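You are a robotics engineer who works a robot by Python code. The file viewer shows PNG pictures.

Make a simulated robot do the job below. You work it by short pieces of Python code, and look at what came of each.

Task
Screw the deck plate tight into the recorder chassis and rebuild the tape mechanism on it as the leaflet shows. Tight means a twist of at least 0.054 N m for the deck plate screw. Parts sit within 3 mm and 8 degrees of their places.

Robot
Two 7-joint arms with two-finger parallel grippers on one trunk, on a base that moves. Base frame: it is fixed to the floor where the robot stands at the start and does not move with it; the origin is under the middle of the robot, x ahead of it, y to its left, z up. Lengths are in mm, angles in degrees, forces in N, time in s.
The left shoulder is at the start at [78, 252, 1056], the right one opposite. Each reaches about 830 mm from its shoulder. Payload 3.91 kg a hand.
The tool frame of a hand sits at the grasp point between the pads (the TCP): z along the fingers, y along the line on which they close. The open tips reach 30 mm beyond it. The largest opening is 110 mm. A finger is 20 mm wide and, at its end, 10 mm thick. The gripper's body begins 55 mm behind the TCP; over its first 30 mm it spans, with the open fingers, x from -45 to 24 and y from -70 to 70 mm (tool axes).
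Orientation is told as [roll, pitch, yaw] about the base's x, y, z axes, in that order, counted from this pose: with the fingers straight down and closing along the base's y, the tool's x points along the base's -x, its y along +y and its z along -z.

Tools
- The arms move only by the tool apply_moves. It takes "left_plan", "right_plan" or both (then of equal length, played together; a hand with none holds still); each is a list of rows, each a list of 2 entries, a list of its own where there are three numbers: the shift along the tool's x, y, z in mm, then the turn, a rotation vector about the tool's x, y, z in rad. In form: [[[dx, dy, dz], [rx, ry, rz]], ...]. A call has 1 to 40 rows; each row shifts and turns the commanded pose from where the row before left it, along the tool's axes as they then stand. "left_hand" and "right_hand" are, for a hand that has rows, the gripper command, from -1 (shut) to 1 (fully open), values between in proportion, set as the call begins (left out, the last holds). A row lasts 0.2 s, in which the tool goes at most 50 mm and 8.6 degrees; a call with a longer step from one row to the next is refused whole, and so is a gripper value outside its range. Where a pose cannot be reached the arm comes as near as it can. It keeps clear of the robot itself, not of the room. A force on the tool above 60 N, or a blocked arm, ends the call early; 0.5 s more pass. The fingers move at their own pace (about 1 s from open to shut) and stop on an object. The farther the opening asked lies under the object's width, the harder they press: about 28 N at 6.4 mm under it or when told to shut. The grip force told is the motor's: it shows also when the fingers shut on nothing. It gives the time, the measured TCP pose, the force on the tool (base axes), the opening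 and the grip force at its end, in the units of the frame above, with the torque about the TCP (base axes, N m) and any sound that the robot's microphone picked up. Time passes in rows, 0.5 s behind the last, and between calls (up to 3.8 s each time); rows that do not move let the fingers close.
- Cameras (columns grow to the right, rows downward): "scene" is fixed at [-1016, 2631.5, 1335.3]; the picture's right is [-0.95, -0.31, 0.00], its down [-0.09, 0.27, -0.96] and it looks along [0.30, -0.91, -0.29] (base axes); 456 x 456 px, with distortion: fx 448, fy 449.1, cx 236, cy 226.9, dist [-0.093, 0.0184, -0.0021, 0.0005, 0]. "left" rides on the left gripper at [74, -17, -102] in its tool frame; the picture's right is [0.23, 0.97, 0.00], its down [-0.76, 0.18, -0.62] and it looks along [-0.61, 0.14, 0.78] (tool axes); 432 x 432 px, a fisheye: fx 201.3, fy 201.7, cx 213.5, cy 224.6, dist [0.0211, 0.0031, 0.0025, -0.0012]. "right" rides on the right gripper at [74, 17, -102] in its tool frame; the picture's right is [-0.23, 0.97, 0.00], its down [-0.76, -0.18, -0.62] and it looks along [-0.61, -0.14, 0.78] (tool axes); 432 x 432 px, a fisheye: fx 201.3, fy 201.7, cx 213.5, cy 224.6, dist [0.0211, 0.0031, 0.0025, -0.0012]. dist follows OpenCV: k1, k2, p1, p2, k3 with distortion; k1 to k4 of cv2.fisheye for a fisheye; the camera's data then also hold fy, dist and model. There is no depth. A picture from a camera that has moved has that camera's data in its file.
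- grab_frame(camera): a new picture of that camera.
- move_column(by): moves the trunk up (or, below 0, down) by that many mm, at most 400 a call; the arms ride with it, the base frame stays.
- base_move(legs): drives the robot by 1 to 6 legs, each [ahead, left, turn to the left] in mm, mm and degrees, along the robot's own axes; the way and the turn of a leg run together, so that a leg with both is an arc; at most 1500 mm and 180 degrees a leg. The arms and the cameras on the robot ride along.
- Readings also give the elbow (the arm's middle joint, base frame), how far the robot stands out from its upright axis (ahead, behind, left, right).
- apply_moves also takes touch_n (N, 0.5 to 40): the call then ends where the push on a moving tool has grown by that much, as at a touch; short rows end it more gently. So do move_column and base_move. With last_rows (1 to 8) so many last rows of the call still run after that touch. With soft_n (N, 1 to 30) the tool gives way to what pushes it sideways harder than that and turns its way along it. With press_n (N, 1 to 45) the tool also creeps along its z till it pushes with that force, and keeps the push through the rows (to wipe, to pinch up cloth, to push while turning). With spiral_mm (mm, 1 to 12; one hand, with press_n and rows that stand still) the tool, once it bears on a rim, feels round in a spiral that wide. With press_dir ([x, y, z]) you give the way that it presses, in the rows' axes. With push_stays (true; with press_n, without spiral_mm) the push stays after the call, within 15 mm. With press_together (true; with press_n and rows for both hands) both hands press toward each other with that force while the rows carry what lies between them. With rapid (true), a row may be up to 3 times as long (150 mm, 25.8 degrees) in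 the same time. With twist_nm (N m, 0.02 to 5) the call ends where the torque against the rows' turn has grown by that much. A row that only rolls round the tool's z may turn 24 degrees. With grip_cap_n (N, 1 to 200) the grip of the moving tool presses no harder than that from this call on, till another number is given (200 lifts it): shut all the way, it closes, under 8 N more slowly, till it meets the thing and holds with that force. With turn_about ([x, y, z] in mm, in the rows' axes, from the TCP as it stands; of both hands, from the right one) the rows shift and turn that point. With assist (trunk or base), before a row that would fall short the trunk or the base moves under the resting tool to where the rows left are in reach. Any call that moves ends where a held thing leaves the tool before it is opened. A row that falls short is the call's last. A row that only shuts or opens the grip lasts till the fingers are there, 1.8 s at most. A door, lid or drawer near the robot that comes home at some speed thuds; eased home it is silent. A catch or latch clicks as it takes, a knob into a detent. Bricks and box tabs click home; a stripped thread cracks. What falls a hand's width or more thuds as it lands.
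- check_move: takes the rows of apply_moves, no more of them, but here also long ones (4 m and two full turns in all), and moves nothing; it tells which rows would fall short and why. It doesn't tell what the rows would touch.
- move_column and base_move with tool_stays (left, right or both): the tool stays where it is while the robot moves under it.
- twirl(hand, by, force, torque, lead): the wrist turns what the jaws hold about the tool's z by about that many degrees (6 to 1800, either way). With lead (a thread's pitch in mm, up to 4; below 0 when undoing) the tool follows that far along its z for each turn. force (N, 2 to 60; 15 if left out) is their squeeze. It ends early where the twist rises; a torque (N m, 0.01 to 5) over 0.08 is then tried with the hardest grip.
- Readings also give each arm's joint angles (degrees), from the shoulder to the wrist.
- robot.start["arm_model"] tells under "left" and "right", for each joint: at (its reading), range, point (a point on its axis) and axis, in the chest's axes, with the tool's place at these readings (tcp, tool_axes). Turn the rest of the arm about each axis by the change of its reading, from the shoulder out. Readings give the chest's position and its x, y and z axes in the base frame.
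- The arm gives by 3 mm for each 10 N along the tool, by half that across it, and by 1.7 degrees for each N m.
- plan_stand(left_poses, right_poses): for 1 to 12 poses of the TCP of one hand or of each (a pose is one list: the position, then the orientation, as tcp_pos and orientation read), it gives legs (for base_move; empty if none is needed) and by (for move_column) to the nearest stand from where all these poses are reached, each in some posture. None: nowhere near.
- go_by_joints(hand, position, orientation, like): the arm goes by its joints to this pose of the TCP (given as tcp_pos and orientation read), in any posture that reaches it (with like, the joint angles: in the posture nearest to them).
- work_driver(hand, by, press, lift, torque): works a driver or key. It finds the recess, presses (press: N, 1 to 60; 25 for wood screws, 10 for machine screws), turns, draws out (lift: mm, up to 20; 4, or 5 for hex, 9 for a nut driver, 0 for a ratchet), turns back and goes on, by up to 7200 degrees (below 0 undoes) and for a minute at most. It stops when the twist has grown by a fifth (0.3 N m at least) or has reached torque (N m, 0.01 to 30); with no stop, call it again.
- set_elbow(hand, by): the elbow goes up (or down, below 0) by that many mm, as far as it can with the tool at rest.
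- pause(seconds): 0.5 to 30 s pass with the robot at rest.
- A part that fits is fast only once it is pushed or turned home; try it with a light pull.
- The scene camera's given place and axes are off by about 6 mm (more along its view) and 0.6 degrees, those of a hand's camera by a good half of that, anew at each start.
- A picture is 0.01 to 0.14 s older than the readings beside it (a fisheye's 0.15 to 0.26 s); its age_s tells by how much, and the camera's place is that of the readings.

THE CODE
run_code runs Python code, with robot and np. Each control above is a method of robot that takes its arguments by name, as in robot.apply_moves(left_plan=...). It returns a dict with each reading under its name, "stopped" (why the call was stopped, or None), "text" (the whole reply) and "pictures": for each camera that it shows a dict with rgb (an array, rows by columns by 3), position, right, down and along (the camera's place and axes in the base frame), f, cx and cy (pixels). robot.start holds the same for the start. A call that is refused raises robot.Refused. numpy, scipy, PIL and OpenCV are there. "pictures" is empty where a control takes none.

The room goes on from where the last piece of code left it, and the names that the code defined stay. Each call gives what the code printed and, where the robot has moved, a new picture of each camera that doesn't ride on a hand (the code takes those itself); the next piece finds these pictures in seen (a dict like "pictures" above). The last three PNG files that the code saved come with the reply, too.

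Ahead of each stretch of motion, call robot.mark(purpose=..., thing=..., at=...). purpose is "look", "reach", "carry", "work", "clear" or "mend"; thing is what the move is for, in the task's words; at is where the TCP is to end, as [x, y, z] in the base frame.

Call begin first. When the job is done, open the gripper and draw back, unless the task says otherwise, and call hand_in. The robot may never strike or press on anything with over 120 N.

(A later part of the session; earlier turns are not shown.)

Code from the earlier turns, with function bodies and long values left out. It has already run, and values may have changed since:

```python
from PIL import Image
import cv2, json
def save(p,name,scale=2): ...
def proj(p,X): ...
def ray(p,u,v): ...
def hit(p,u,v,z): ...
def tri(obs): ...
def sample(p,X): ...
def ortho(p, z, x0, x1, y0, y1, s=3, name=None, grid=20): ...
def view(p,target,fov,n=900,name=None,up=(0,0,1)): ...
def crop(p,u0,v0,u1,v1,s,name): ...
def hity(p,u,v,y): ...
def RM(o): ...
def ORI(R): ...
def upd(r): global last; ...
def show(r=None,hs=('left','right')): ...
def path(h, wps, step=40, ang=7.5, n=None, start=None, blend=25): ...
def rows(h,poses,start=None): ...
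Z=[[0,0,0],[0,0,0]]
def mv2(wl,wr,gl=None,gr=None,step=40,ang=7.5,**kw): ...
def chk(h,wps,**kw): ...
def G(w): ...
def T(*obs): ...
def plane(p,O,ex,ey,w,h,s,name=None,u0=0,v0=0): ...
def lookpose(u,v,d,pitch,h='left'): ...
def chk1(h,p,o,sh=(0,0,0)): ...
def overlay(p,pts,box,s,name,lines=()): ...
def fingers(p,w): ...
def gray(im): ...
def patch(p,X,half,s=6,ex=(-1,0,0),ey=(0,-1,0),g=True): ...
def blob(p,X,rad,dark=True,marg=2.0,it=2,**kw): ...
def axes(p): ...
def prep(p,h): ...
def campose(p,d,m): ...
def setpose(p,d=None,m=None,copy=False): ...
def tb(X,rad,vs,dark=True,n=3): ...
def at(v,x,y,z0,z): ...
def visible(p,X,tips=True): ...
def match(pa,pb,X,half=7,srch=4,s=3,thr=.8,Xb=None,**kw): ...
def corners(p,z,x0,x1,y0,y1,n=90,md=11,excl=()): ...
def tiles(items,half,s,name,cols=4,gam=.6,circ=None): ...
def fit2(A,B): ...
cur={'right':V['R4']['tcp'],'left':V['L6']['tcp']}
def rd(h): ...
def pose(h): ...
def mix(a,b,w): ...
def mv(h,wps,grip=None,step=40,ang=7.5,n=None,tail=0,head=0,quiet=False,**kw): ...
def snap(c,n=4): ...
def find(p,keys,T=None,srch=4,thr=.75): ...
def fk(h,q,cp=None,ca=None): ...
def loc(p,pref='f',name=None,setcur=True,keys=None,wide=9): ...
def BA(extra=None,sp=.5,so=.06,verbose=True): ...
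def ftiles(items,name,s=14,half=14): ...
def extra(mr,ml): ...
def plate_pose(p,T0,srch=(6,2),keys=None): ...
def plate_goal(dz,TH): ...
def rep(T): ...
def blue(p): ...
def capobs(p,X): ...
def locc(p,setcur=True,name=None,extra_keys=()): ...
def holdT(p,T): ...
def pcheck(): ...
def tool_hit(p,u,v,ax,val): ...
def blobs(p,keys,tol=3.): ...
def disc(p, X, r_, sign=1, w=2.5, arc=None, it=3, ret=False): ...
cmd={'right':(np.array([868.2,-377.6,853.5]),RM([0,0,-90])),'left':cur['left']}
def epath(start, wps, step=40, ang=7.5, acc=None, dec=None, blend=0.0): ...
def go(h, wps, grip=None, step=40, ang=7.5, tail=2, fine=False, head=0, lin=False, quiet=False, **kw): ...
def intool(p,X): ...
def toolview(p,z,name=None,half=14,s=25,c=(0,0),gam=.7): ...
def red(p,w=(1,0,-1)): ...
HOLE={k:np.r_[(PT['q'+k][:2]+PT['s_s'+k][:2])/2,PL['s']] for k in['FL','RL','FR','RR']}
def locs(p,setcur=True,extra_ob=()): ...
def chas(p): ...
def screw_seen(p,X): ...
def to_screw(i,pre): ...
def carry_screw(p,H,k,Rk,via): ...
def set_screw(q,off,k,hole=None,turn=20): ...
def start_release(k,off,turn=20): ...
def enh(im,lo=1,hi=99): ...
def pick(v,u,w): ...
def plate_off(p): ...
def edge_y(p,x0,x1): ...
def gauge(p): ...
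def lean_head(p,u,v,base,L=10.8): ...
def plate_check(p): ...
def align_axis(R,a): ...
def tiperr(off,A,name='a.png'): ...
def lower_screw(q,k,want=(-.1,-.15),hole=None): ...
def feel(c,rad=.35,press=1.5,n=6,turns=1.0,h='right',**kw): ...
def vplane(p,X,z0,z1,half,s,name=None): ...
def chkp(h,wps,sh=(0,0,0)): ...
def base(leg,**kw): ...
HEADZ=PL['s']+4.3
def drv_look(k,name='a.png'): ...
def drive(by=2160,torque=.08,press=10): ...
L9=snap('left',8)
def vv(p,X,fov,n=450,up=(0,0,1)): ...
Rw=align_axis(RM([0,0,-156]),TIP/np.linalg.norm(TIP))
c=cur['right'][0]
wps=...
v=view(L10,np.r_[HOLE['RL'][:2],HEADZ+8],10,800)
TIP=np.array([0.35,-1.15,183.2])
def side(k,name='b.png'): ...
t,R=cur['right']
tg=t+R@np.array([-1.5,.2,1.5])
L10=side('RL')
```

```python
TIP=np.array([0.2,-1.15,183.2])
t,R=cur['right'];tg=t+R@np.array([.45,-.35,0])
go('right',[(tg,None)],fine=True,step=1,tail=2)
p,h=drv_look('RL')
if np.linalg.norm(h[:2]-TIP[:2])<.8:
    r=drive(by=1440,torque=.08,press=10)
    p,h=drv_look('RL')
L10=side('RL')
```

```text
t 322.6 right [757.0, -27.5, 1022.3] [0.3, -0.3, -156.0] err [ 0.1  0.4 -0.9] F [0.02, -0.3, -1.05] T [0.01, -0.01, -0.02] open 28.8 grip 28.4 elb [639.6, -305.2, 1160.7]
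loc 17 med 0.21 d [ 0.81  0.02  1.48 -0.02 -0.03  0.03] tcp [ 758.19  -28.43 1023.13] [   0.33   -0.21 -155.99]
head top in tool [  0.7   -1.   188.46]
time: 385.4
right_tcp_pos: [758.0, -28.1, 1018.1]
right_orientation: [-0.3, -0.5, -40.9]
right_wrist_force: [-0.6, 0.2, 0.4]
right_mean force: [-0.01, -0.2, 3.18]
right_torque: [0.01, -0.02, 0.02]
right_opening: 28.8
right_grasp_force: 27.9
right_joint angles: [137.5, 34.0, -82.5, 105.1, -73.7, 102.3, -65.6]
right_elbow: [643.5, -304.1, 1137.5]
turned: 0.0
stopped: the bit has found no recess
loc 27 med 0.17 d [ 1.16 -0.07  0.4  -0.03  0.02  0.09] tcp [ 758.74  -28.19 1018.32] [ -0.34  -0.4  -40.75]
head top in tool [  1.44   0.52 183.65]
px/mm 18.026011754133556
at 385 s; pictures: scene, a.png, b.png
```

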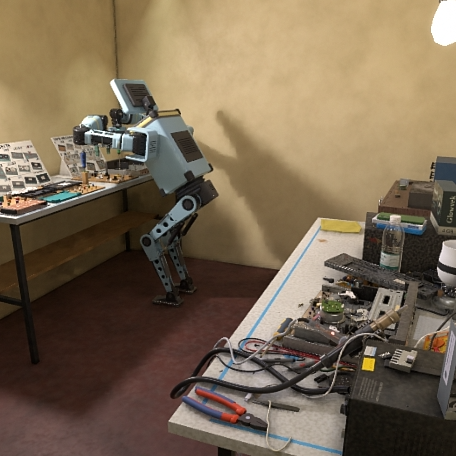

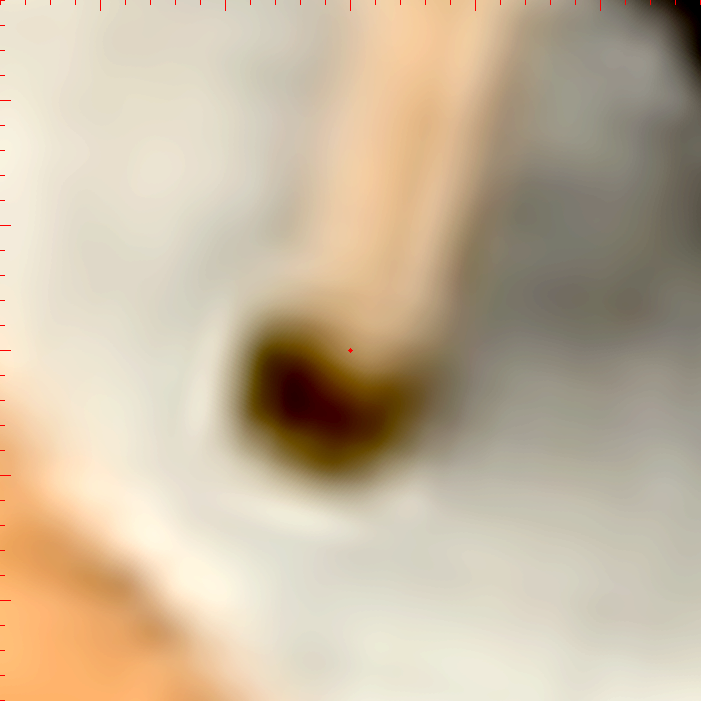

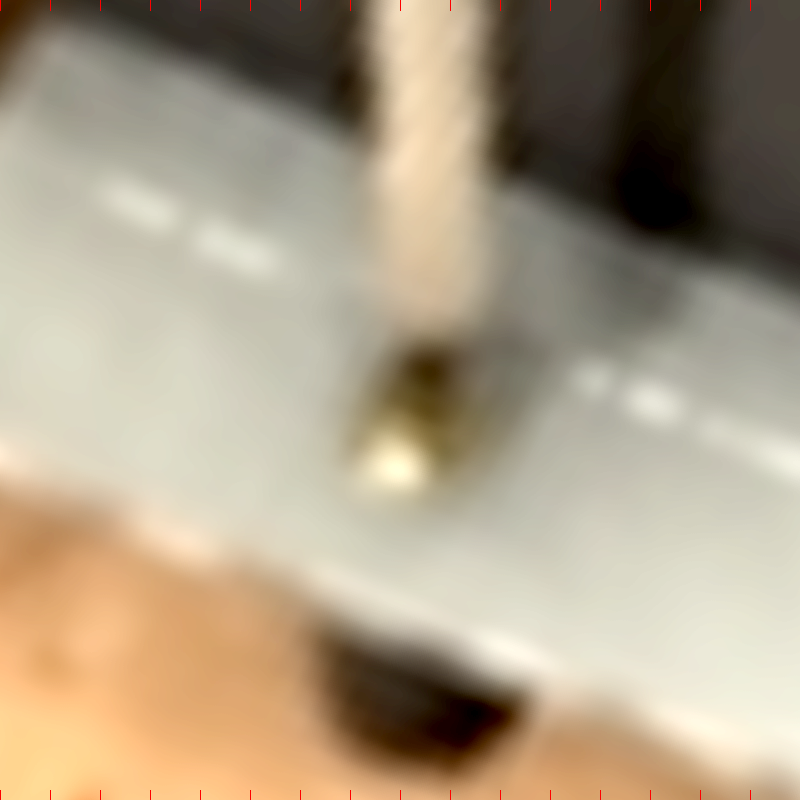

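```python
print([ (j['at'],j['range']) for j in robot.start['arm_model']['right']['joints']] if 'joints' in robot.start['arm_model']['right'] else robot.start['arm_model']['right'])
def centre(k,dz=1.5,tol=.45,n=3,yaw=None):
    for i in range(n):
        t,R=cur['right']
        Rw=align_axis(R if yaw is None or i else RM([0,0,yaw]),TIP/np.linalg.norm(TIP)) if i==0 else R
        tg=np.r_[HOLE[k][:2],HEADZ+dz]-Rw@TIP
        if i:
            e=tg-t;e[2]=0;m=np.linalg.norm(e)
            if m<tol:break
            tg=t+e*max(.55,(m-.4)/m)
        go('right',[(tg,Rw)] if i else [(np.r_[t[:2],max(t[2],tg[2])],None),(tg,Rw)],fine=True,step=2,tail=2,quiet=True)
        p,h=drv_look(k)
    return p,h
robot.mark(purpose='mend',thing='deck plate screw (rear left)',at=list(cur['right'][0]+[0,0,2]))
p,h=centre('RL',2)
```

```text
{'at': [150.66, 31.32, -64.69, 109.95, -50.0, 115.16, -86.43], 'range': [[-66.0, 170.0], [-23.0, 147.0], [-147.0, 147.0], [2.0, 144.0], [-164.0, 164.0], [-115.0, 115.0], [-172.0, 172.0]], 'point': [[20.0, -182.0, 0.0], [20.0, -252.0, 0.0], [61.8, -303.9, 74.4], [155.0, -401.8, 266.4], [138.2, -319.8, 326.0], [80.4, -131.1, 394.5], [110.1, -131.1, 348.1]], 'axis': [[0.0, -1.0, 0.0], [0.8717, 0.0, -0.49], [0.4186, -0.5198, 0.7447], [-0.8969, -0.3652, 0.2493], [-0.2766, 0.9033, 0.3279], [-0.8408, -0.0623, -0.5378], [0.5389, 0.0001, -0.8424]], 'slides': [False, False, False, False, False, False, False], 'tcp': [182.8, -131.1, 234.4], 'tool_axes': [[-0.8424, 0.0, -0.5389], [0.0, 1.0, 0.0001], [0.5389, 0.0001, -0.8424]]}
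loc 31 med 0.16 d [ 0.49  0.02 -0.08  0.03  0.    0.1 ] tcp [ 757.9   -28.62 1019.27] [  0.24  -0.11 -40.77]
head top in tool [ 1.600e-01 -4.700e-01  1.846e+02]
loc 24 med 0.16 d [ 1.02  0.57 -0.24  0.02 -0.01  0.09] tcp [ 758.38  -28.17 1019.01] [  0.24  -0.12 -40.77]
head top in tool [  0.26  -1.11 184.33]
at 387 s; pictures: scene, a.png
```

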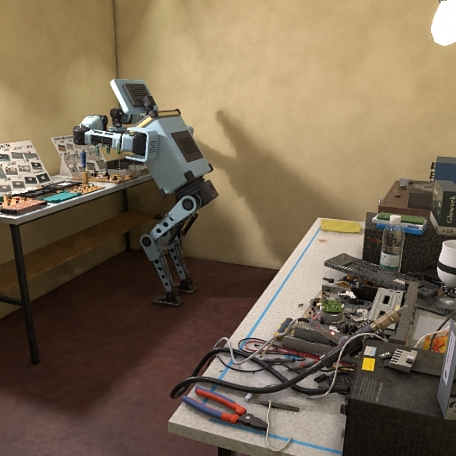

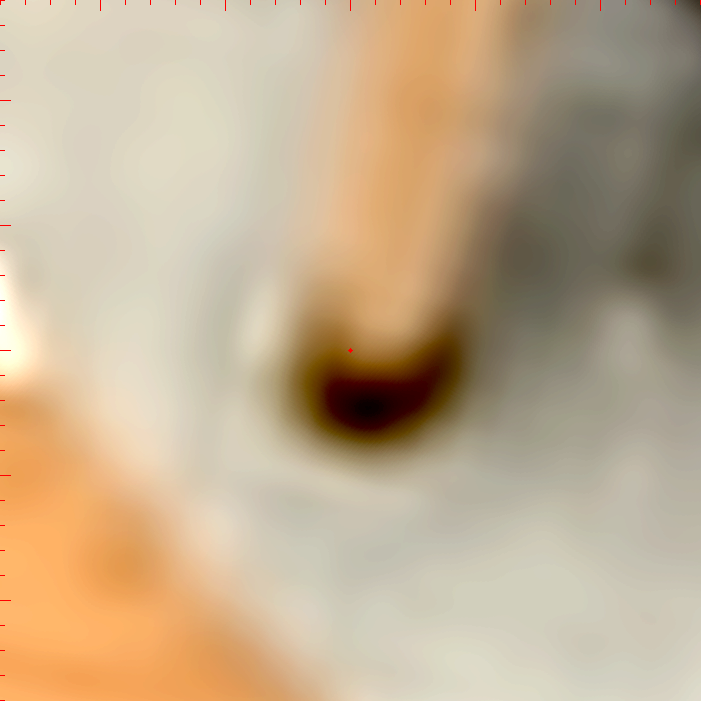

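```python
robot.mark(purpose='work',thing='deck plate screw (rear left)',at=list(cur['right'][0]-[0,0,3]))
def pr(rw,press,**kw):
    r=upd(robot.apply_moves(right_plan=rw,press_n=press,**kw));show(r,('right',));print('  mean',r.get('right_mean force'),'j7',r['right_joint angles'][6])
    ex=[l for l in r['text'].split('\n') if not l.startswith(('time','left_','right_','trunk','robot x','stands','chest','right joints allow','left joints allow','stopped'))]
    if ex:print('  ',ex)
    cmd['right']=cur['right']=rd('right');return r
def roll(deg,step=7):
    n=int(np.ceil(abs(deg)/step));a=TIP/np.linalg.norm(TIP)*np.radians(deg)/n
    return [[[0,0,0],[float(x) for x in a]]]*n
pr([Z]*6,10,push_stays=True)
p,h=drv_look('RL');L10=side('RL','b.png')
pr(roll(220)+[Z]*2,10,push_stays=True)
p,h=drv_look('RL');L11=side('RL','c.png')
```

```text
t 388.6 stopped: None
  right [758.0, -29.2, 1017.8] [0.6, -0.2, -40.9] F [0.5, -0.9, 10.4] T [-0.12, 0.01, -0.01] open 28.8 grip 27.8
  mean [-0.14, -0.44, 7.74] j7 -65.6
loc 32 med 0.19 d [-0.27  0.31 -0.71  0.03  0.02  0.06] tcp [ 758.38  -28.96 1017.38] [  0.63  -0.13 -40.8 ]
head top in tool [  0.82  -1.74 182.7 ]
px/mm 17.96948958782138
t 395.6 stopped: None
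  right [757.7, -28.8, 1017.4] [0.2, -0.3, 99.1] F [-1.7, -1.2, 9.7] T [-0.15, 0.11, -0.01] open 28.8 grip 27.7
  mean [-0.39, -0.09, 8.79] j7 150.6
loc 19 med 0.24 d [-0.3   0.47  0.07 -0.01  0.02  0.41] tcp [ 757.51  -28.73 1016.9 ] [ 0.18 -0.23 99.52]
head top in tool [  0.62  -1.34 182.23]
px/mm 17.96136546864009
at 396 s; pictures: scene, b.png, a.png, c.png
```

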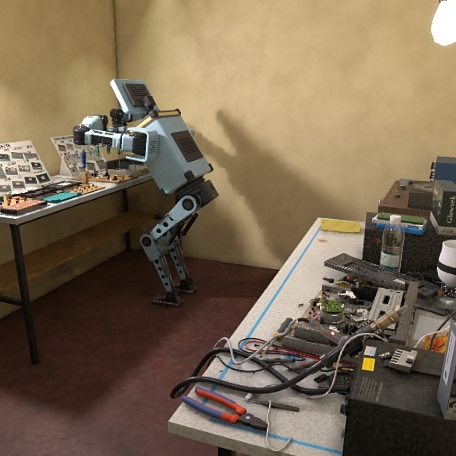

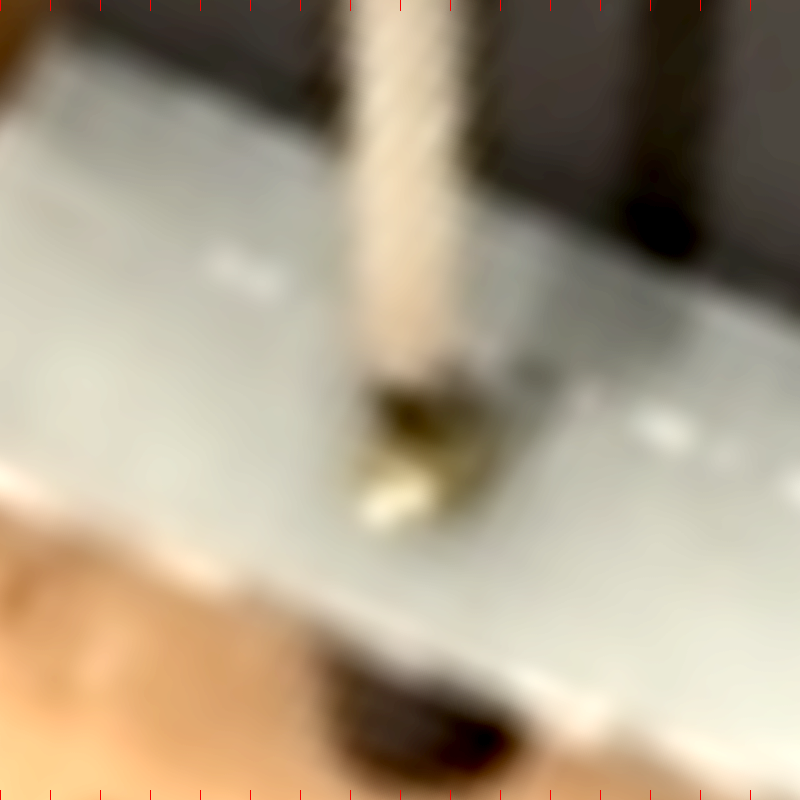

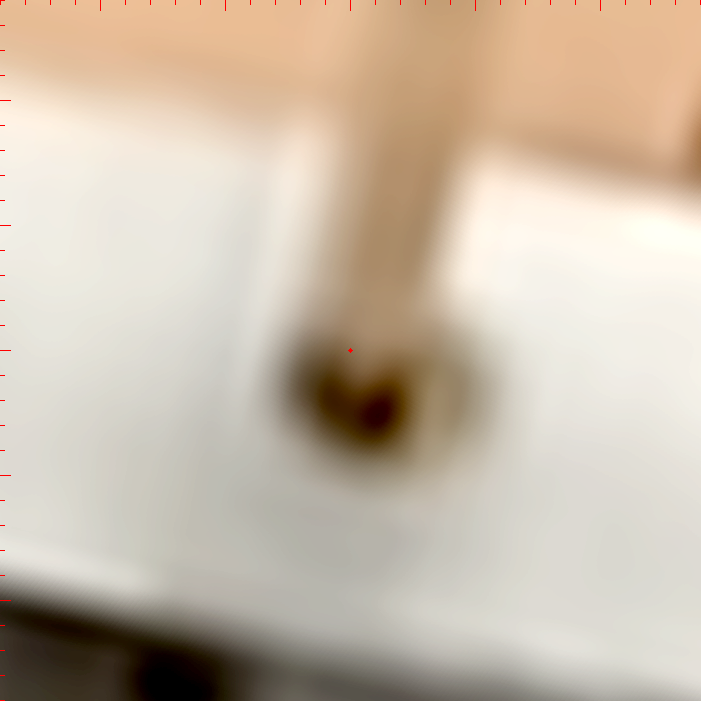

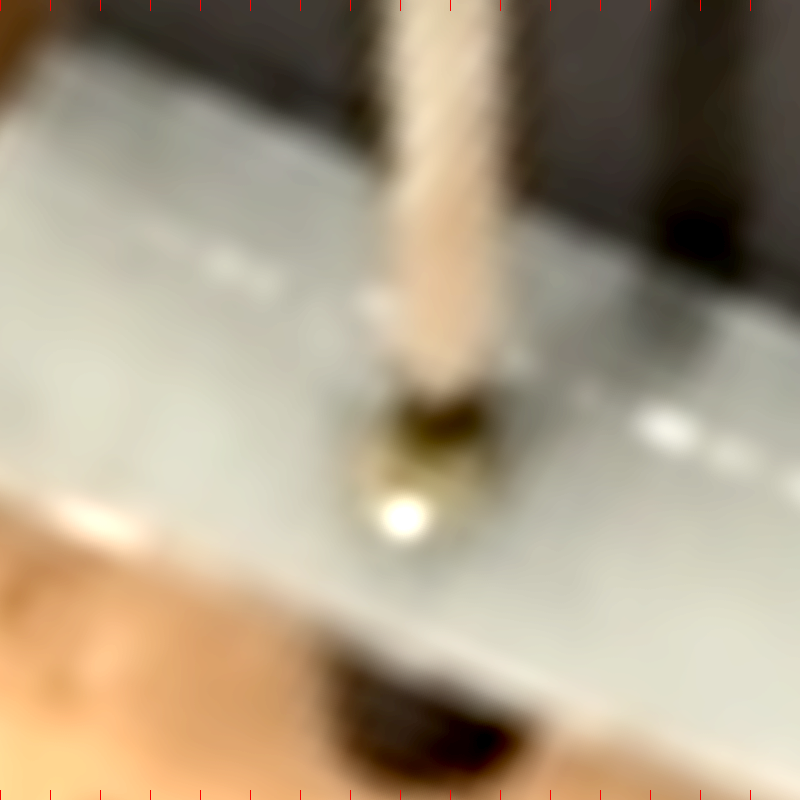

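```python
def rz(deg,step=20):
    n=int(np.ceil(abs(deg)/step));return [[[0,0,0],[0,0,float(np.radians(deg)/n)]]]*n
def back(deg,lift=3.):
    # lift, turn back about the tip, tool z set upright on the way
    t,R=cur['right'];v=np.cross(R[:,2],[0,0,-1]);w=R.T@v
    rw=[[[0,0,-lift/2],[float(w[0]/2),float(w[1]/2),0]]]*2+rz(-deg)+[Z]*2
    r=upd(robot.apply_moves(right_plan=rw,turn_about=[float(x) for x in TIP]));show(r,('right',));print('  j7',r['right_joint angles'][6])
    cmd['right']=cur['right']=rd('right');return r
robot.mark(purpose='work',thing='deck plate screw (rear left)',at=list(cur['right'][0]))
back(305,lift=5.5)
p,h=drv_look('RL');L10=side('RL','b.png')
```

```text
t 400.1 stopped: None
  right [758.2, -26.5, 1018.9] [0.1, 0.3, 44.3] F [-0.7, -0.3, -0.9] T [0.04, -0.01, 0.02] open 28.8 grip 28.5
  j7 -150.0
loc 24 med 0.16 d [ 0.35  0.41 -0.25 -0.02  0.03 -0.  ] tcp [ 758.48  -26.03 1017.77] [ 0.17  0.29 44.29]
head top in tool [  0.96  -2.17 183.1 ]
px/mm 18.02932829832467
at 400 s; pictures: scene, a.png, b.png
```

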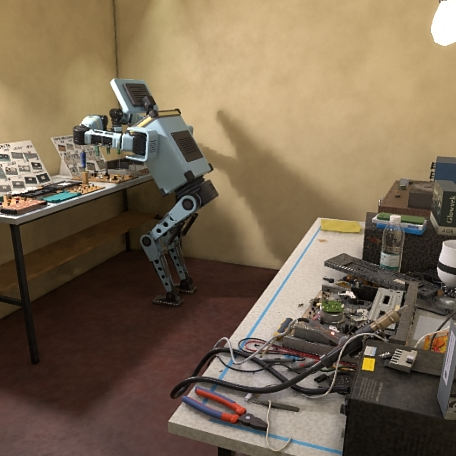

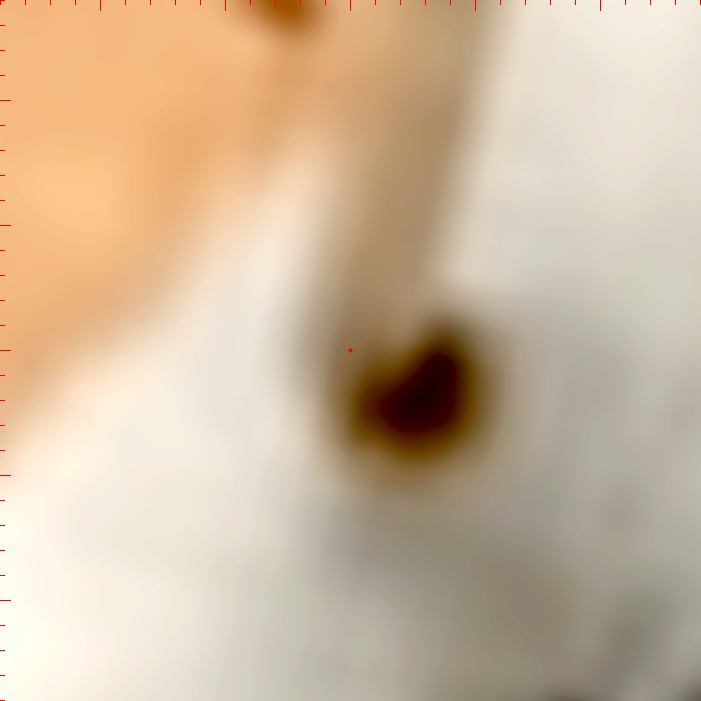

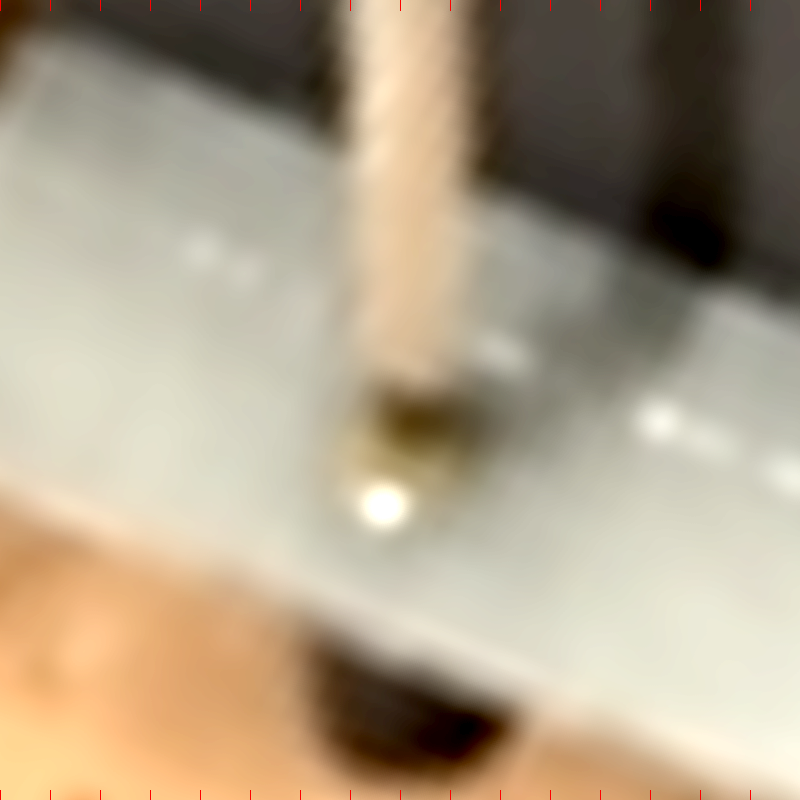

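```python
def trim(h,tol=.45):
    e=h[:2]-TIP[:2];m=np.linalg.norm(e)
    if m<tol:return []
    e=e*max(.55,(m-.4)/m);return [[[float(e[0]/2),float(e[1]/2),0],[0,0,0]]]*2
r=upd(robot.apply_moves(right_plan=trim(h)+[Z]*2));cmd['right']=cur['right']=rd('right')
p,h=drv_look('RL')
TA=dict(turn_about=[float(x) for x in TIP])
pr([Z]*5,10,push_stays=True)
p,h=drv_look('RL');L10=side('RL','b.png')
pr(rz(310,12)+[Z]*2,10,push_stays=True,**TA)
p,h=drv_look('RL');L11=side('RL','c.png')
```

```text
loc 25 med 0.22 d [ 0.2   1.58 -0.22 -0.01  0.05  0.06] tcp [ 758.05  -26.48 1017.56] [ 0.08  0.26 44.18]
head top in tool [  0.44  -1.85 182.89]
t 402.2 stopped: None
  right [757.2, -27.3, 1018.1] [-0.1, 0.1, 44.1] F [0.0, 0.1, 8.0] T [-0.12, 0.04, 0.0] open 28.8 grip 28.0
  mean [-0.09, -0.37, 7.8] j7 -149.8
loc 22 med 0.2 d [ 0.03  1.11 -0.11 -0.01  0.07  0.09] tcp [ 757.29  -26.78 1017.16] [-0.07  0.22 44.21]
head top in tool [ -0.19  -1.69 182.5 ]
px/mm 18.015192939171474
t 408.1 stopped: None
  right [756.3, -27.8, 1017.8] [-0.1, 0.4, 94.2] F [1.1, -0.4, 9.4] T [-0.2, -0.05, 0.03] open 28.8 grip 27.8
  mean [-0.28, -0.98, 8.63] j7 155.7
loc 17 med 0.21 d [ 0.61  0.62 -0.51  0.   -0.    0.15] tcp [ 756.56  -27.44 1016.66] [-8.000e-02  4.200e-01  9.443e+01]
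head top in tool [-1.40e-01 -1.33e+00  1.82e+02]
px/mm 18.014952763161574
at 408 s; pictures: scene, b.png, a.png, c.png
```

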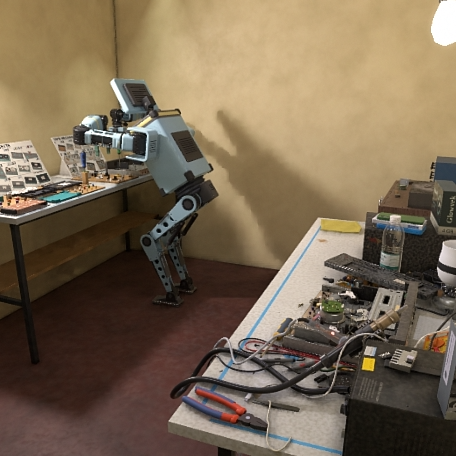

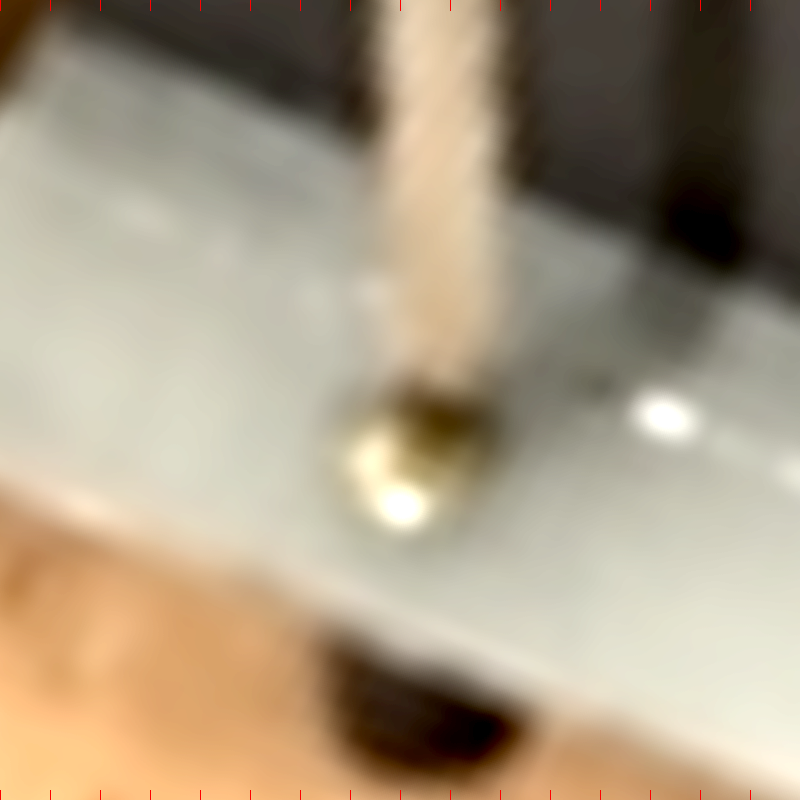

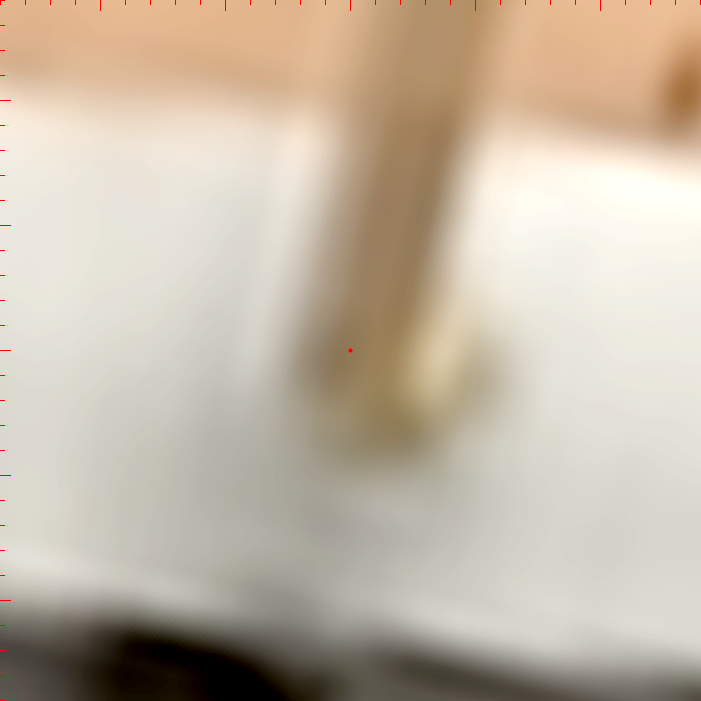

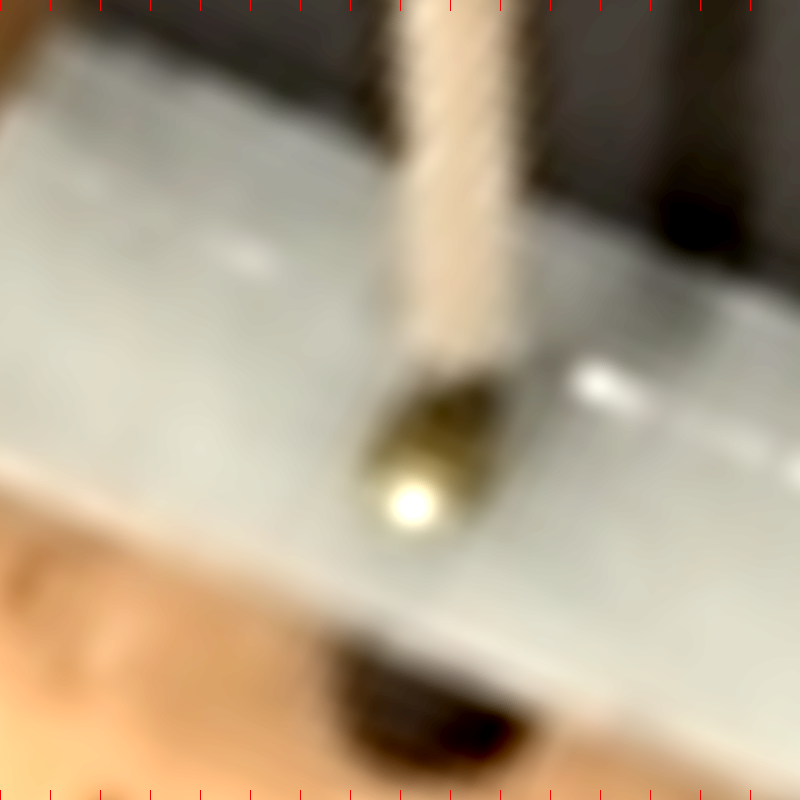

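```python
TIP=np.array([0.6,-0.5,183.2]);TA=dict(turn_about=[float(x) for x in TIP])
back(250,lift=6.)
p,h=drv_look('RL');L10=side('RL','b.png')
```

```text
t 411.6 stopped: None
  right [759.4, -30.0, 1018.3] [0.3, 0.4, -15.8] F [0.3, 0.8, -0.8] T [0.01, -0.02, 0.0] open 28.8 grip 28.2
  j7 -91.0
loc 27 med 0.16 d [ 0.22  0.42  0.04 -0.    0.01 -0.87] tcp [ 759.5   -29.93 1017.33] [  0.32   0.45 -16.64]
head top in tool [ 1.8000e-01 -3.0000e-02  1.8267e+02]
px/mm 18.06188713865101
at 412 s; pictures: scene, a.png, b.png
```

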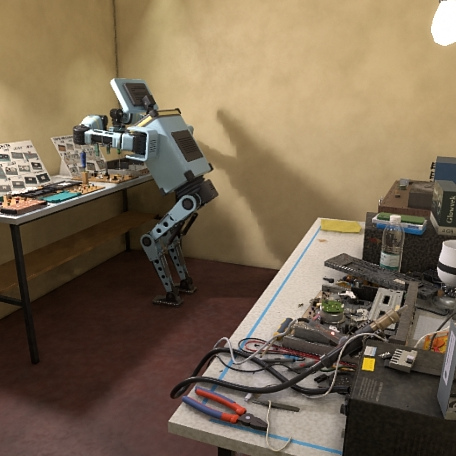

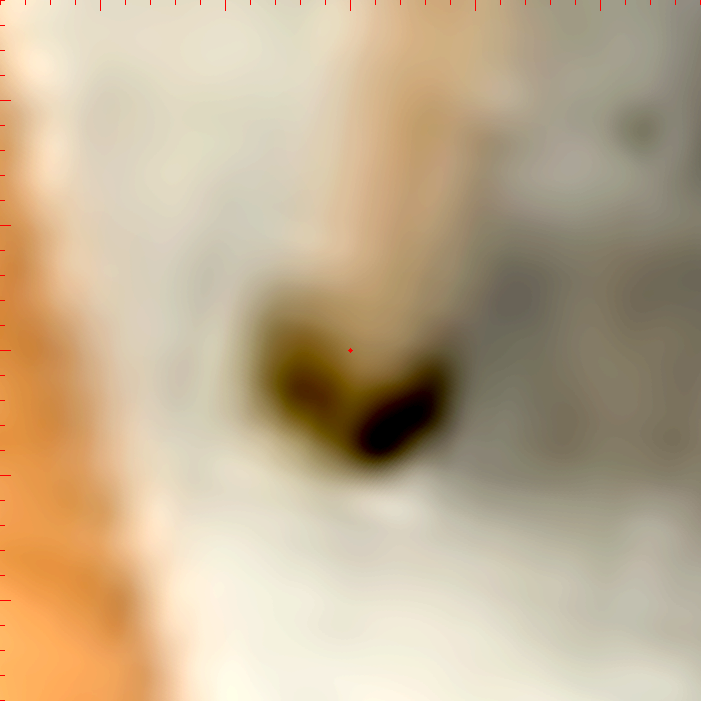

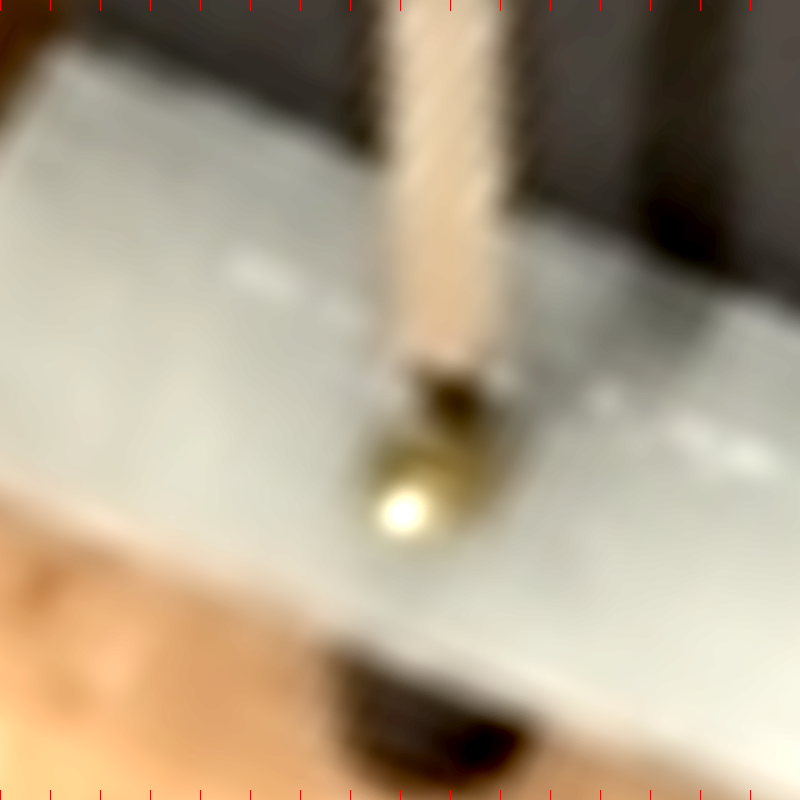

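```python
TIP=np.array([0.6,-0.35,183.2]);TA=dict(turn_about=[float(x) for x in TIP])
p,h=drv_look('RL')
pr([[[-.25,.2,0],[0,0,0]]]+[Z]*5,2,push_stays=True)
p,h=drv_look('RL');L10=side('RL','b.png')
pr(rz(120,5)+[Z]*2,2,push_stays=True,**TA)
p,h=drv_look('RL');L11=side('RL','c.png')
```

```text
loc 27 med 0.16 d [ 0.22  0.41  0.04 -0.    0.01 -0.88] tcp [ 759.51  -29.93 1017.33] [  0.32   0.45 -16.64]
head top in tool [ 1.9000e-01 -2.0000e-02  1.8267e+02]
t 413.0 stopped: None
  right [758.8, -30.4, 1017.8] [0.3, 0.4, -15.9] F [-0.2, -0.6, 0.1] T [-0.01, -0.02, -0.01] open 28.8 grip 28.0
  mean [-0.06, -0.15, 1.38] j7 -90.9
loc 30 med 0.13 d [ 0.53  0.49 -0.72  0.02  0.01  0.04] tcp [ 759.57  -30.07 1016.34] [  0.33   0.44 -15.85]
head top in tool [2.9000e-01 9.0000e-02 1.8168e+02]
px/mm 18.061497349952308
t 418.4 stopped: None
  right [756.6, -30.7, 1016.4] [-0.5, 0.1, -135.9] F [-0.1, -0.5, 0.0] T [0.01, -0.02, 0.0] open 28.8 grip 27.4
  mean [-0.06, 0.15, 1.21] j7 27.8
loc 13 med 0.33 d [ 0.34 -0.28  0.47 -0.05 -0.05  0.15] tcp [ 757.76  -31.75 1016.81] [  -0.46    0.2  -135.74]
head top in tool [  1.99  -0.53 182.16]
px/mm 18.066938893524036
at 418 s; pictures: scene, b.png, a.png, c.png
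```

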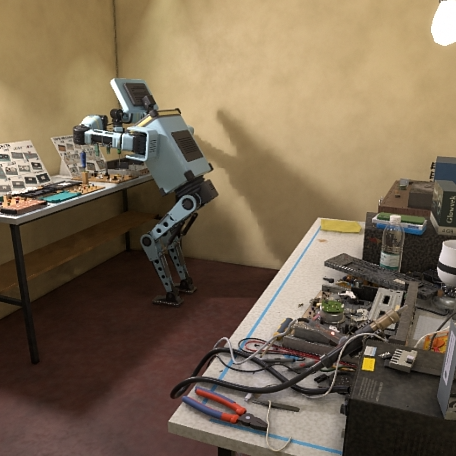

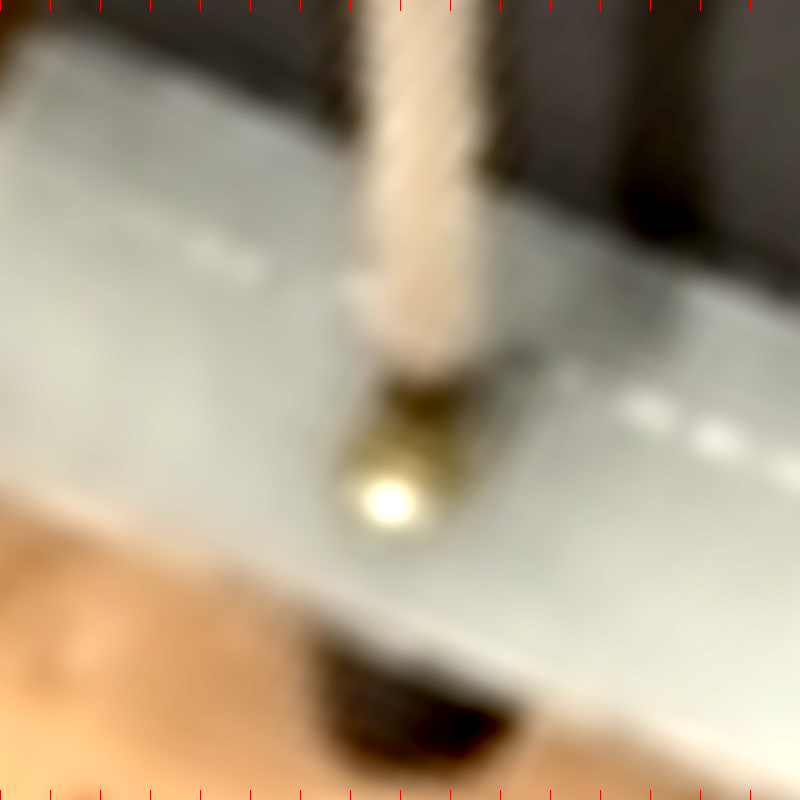

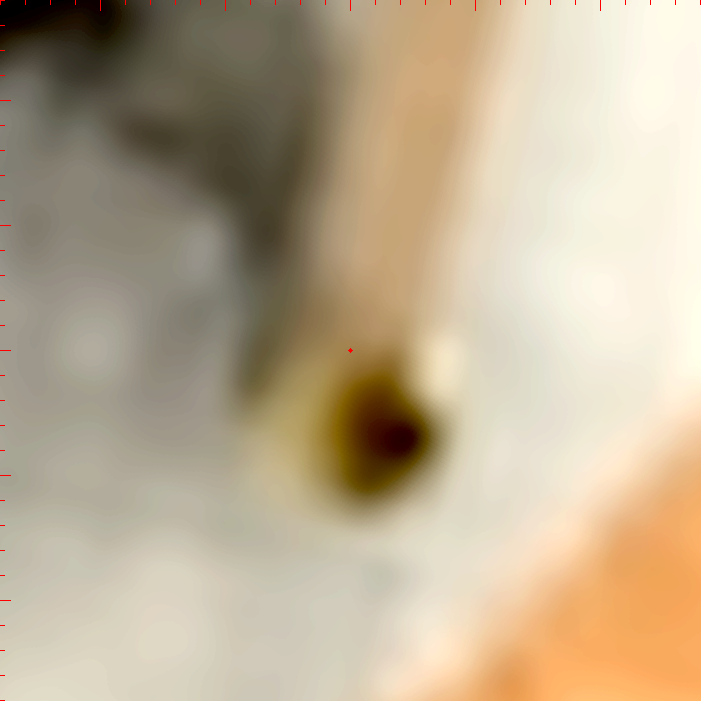

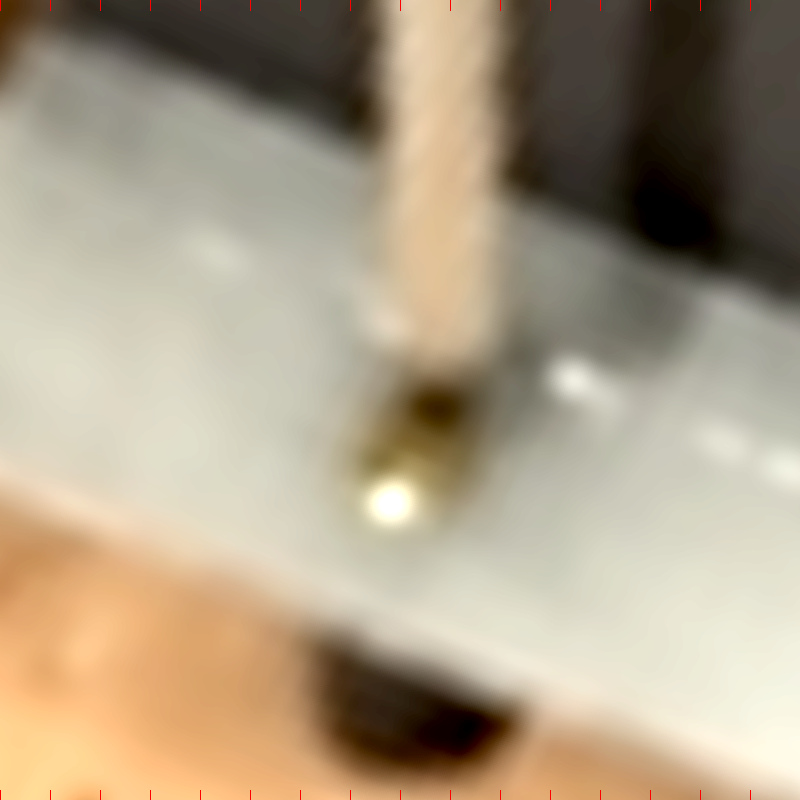

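```python
def sidev(L,k,fov=10,n=600):
    return view(L,np.r_[HOLE[k][:2],HEADZ-3],fov,n)['rgb']
La=snap('left',24)
A=sidev(L9,'RL');B=sidev(La,'RL')
ga=cv2.cvtColor(A,cv2.COLOR_RGB2GRAY).astype(np.float32);gb=cv2.cvtColor(B,cv2.COLOR_RGB2GRAY).astype(np.float32)
mask=np.zeros(ga.shape,np.uint8);mask[370:]=1;mask[:,:120]=1
Wm=np.eye(2,3,dtype=np.float32)
cc,Wm=cv2.findTransformECC(ga,gb,Wm,cv2.MOTION_TRANSLATION,(3,100,1e-5),mask,5);print(cc,Wm)
B2=cv2.warpAffine(B,Wm,(600,600),flags=cv2.INTER_LINEAR|cv2.WARP_INVERSE_MAP)
im=np.hstack([enh(A),enh(B2)]).copy()
for y in range(200,400,25):cv2.line(im,(380,y),(820,y),(255,0,0),1)
Image.fromarray(im).save('a.png')
```

```text
0.8974570160756296 [[ 1.        0.        4.042989]
 [ 0.        1.       10.716375]]
at 418 s; pictures: a.png
```

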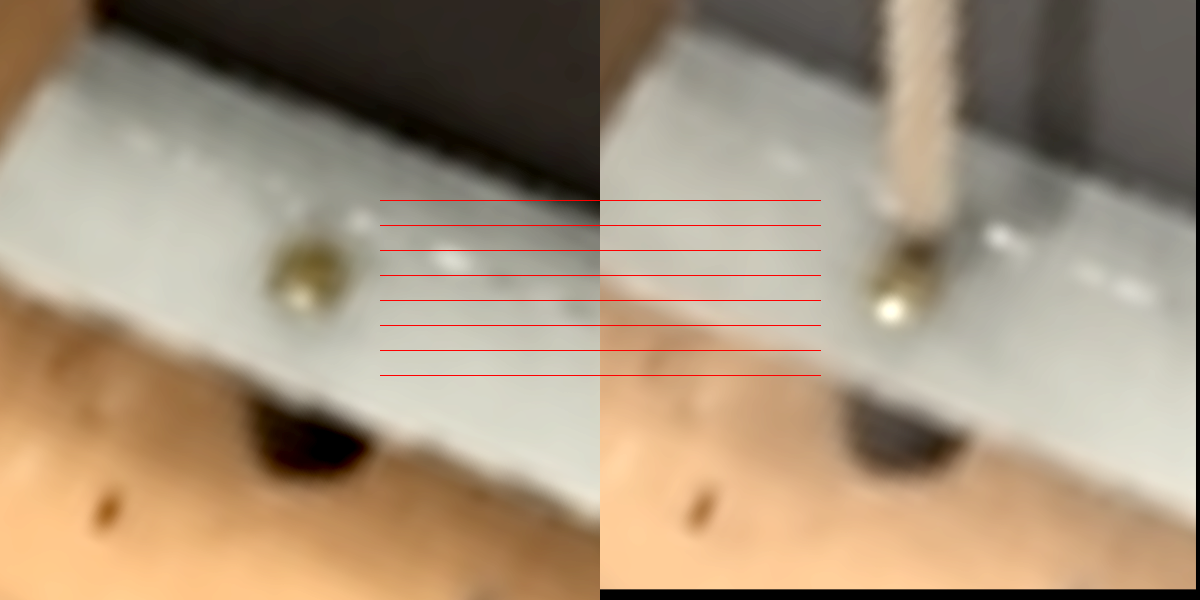

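```python
HEADZ=833.3
back(170,lift=2.5)
p,h=drv_look('RL')
r=upd(robot.apply_moves(right_plan=trim(h,.3)+[Z]*2));cmd['right']=cur['right']=rd('right')
p,h=drv_look('RL');L10=side('RL','b.png')
```

```text
t 421.3 stopped: None
  right [758.1, -29.3, 1019.1] [0.1, -0.1, 34.1] F [-0.3, -0.2, -1.1] T [-0.03, -0.01, 0.02] open 28.8 grip 28.2
  j7 -140.5
loc 24 med 0.21 d [ 0.41  1.26 -0.   -0.02  0.04  0.07] tcp [ 758.34  -28.58 1018.33] [ 0.09  0.04 34.22]
head top in tool [-9.0000e-02 -1.7000e-01  1.8503e+02]
loc 24 med 0.22 d [ 0.44  1.18 -0.2  -0.02  0.03  0.07] tcp [ 758.33  -28.61 1018.03] [8.000e-02 3.000e-02 3.422e+01]
head top in tool [-1.0000e-01 -1.1000e-01  1.8473e+02]
px/mm 18.00338138528848
at 422 s; pictures: scene, a.png, b.png
```

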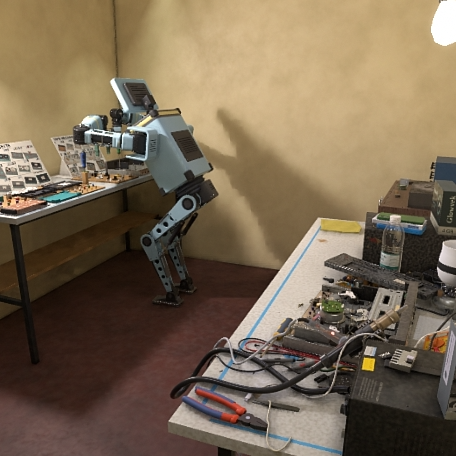

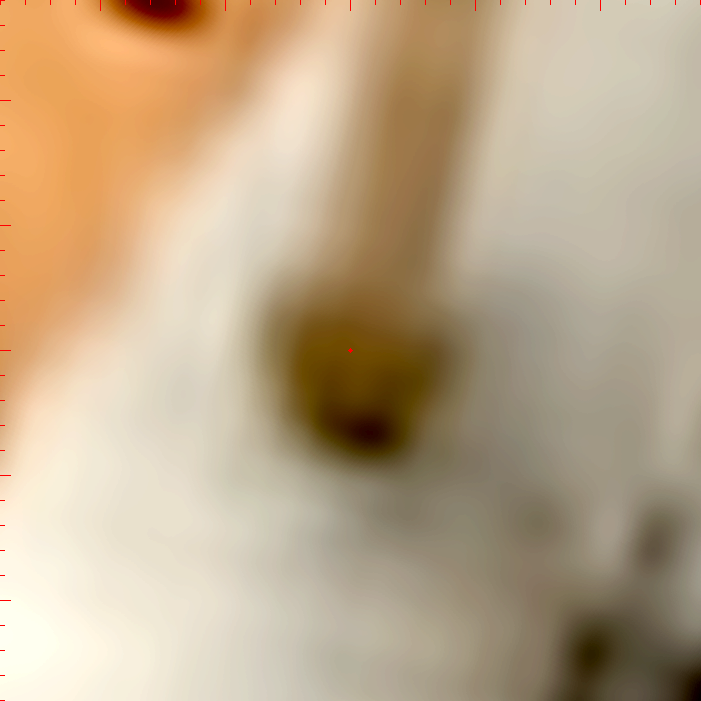

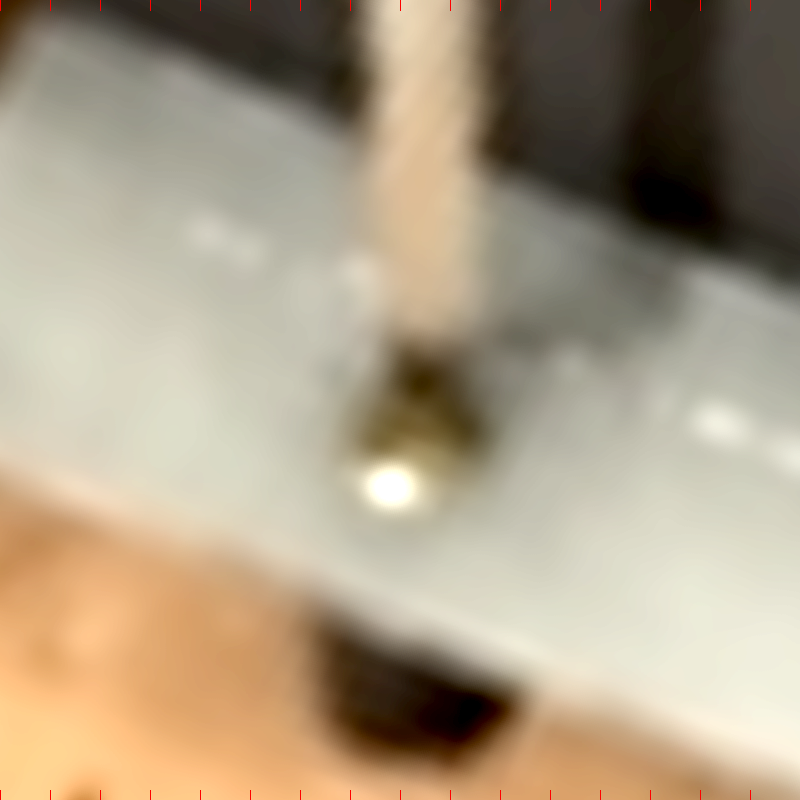

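```python
pr([[[-.3,.1,0],[0,0,0]]]+[Z]*6,8,push_stays=True)
p,h=drv_look('RL');L10=side('RL','b.png')
pr(rz(296,8)+[Z]*2,8,push_stays=True,twist_nm=.07,**TA)
p,h=drv_look('RL');L11=side('RL','c.png')
```

```text
t 423.8 stopped: None
  right [757.3, -29.2, 1017.9] [0.0, -0.2, 34.1] F [-1.1, -0.3, 6.6] T [-0.06, 0.01, 0.03] open 28.8 grip 28.4
  mean [-0.31, -0.16, 6.73] j7 -140.4
loc 24 med 0.21 d [ 0.54 -0.01 -1.1  -0.04  0.02 -0.01] tcp [ 758.06  -28.59 1016.37] [ 1.000e-02 -8.000e-02  3.418e+01]
head top in tool [ 5.0000e-02 -7.0000e-02  1.8307e+02]
px/mm 17.989135945707293
t 431.8 stopped: None
  right [757.8, -28.5, 1015.7] [-0.1, 0.0, 98.4] F [-0.1, -0.7, 8.2] T [-0.1, 0.01, 0.02] open 28.8 grip 27.9
  mean [-0.34, -0.7, 7.2] j7 151.1
loc 19 med 0.21 d [ 0.06  0.55 -0.14 -0.    0.02  0.23] tcp [ 757.61  -28.07 1015.63] [-8.000e-02  7.000e-02  9.865e+01]
head top in tool [  0.29  -0.29 182.34]
px/mm 17.96707292244814
at 432 s; pictures: scene, b.png, a.png, c.png
```

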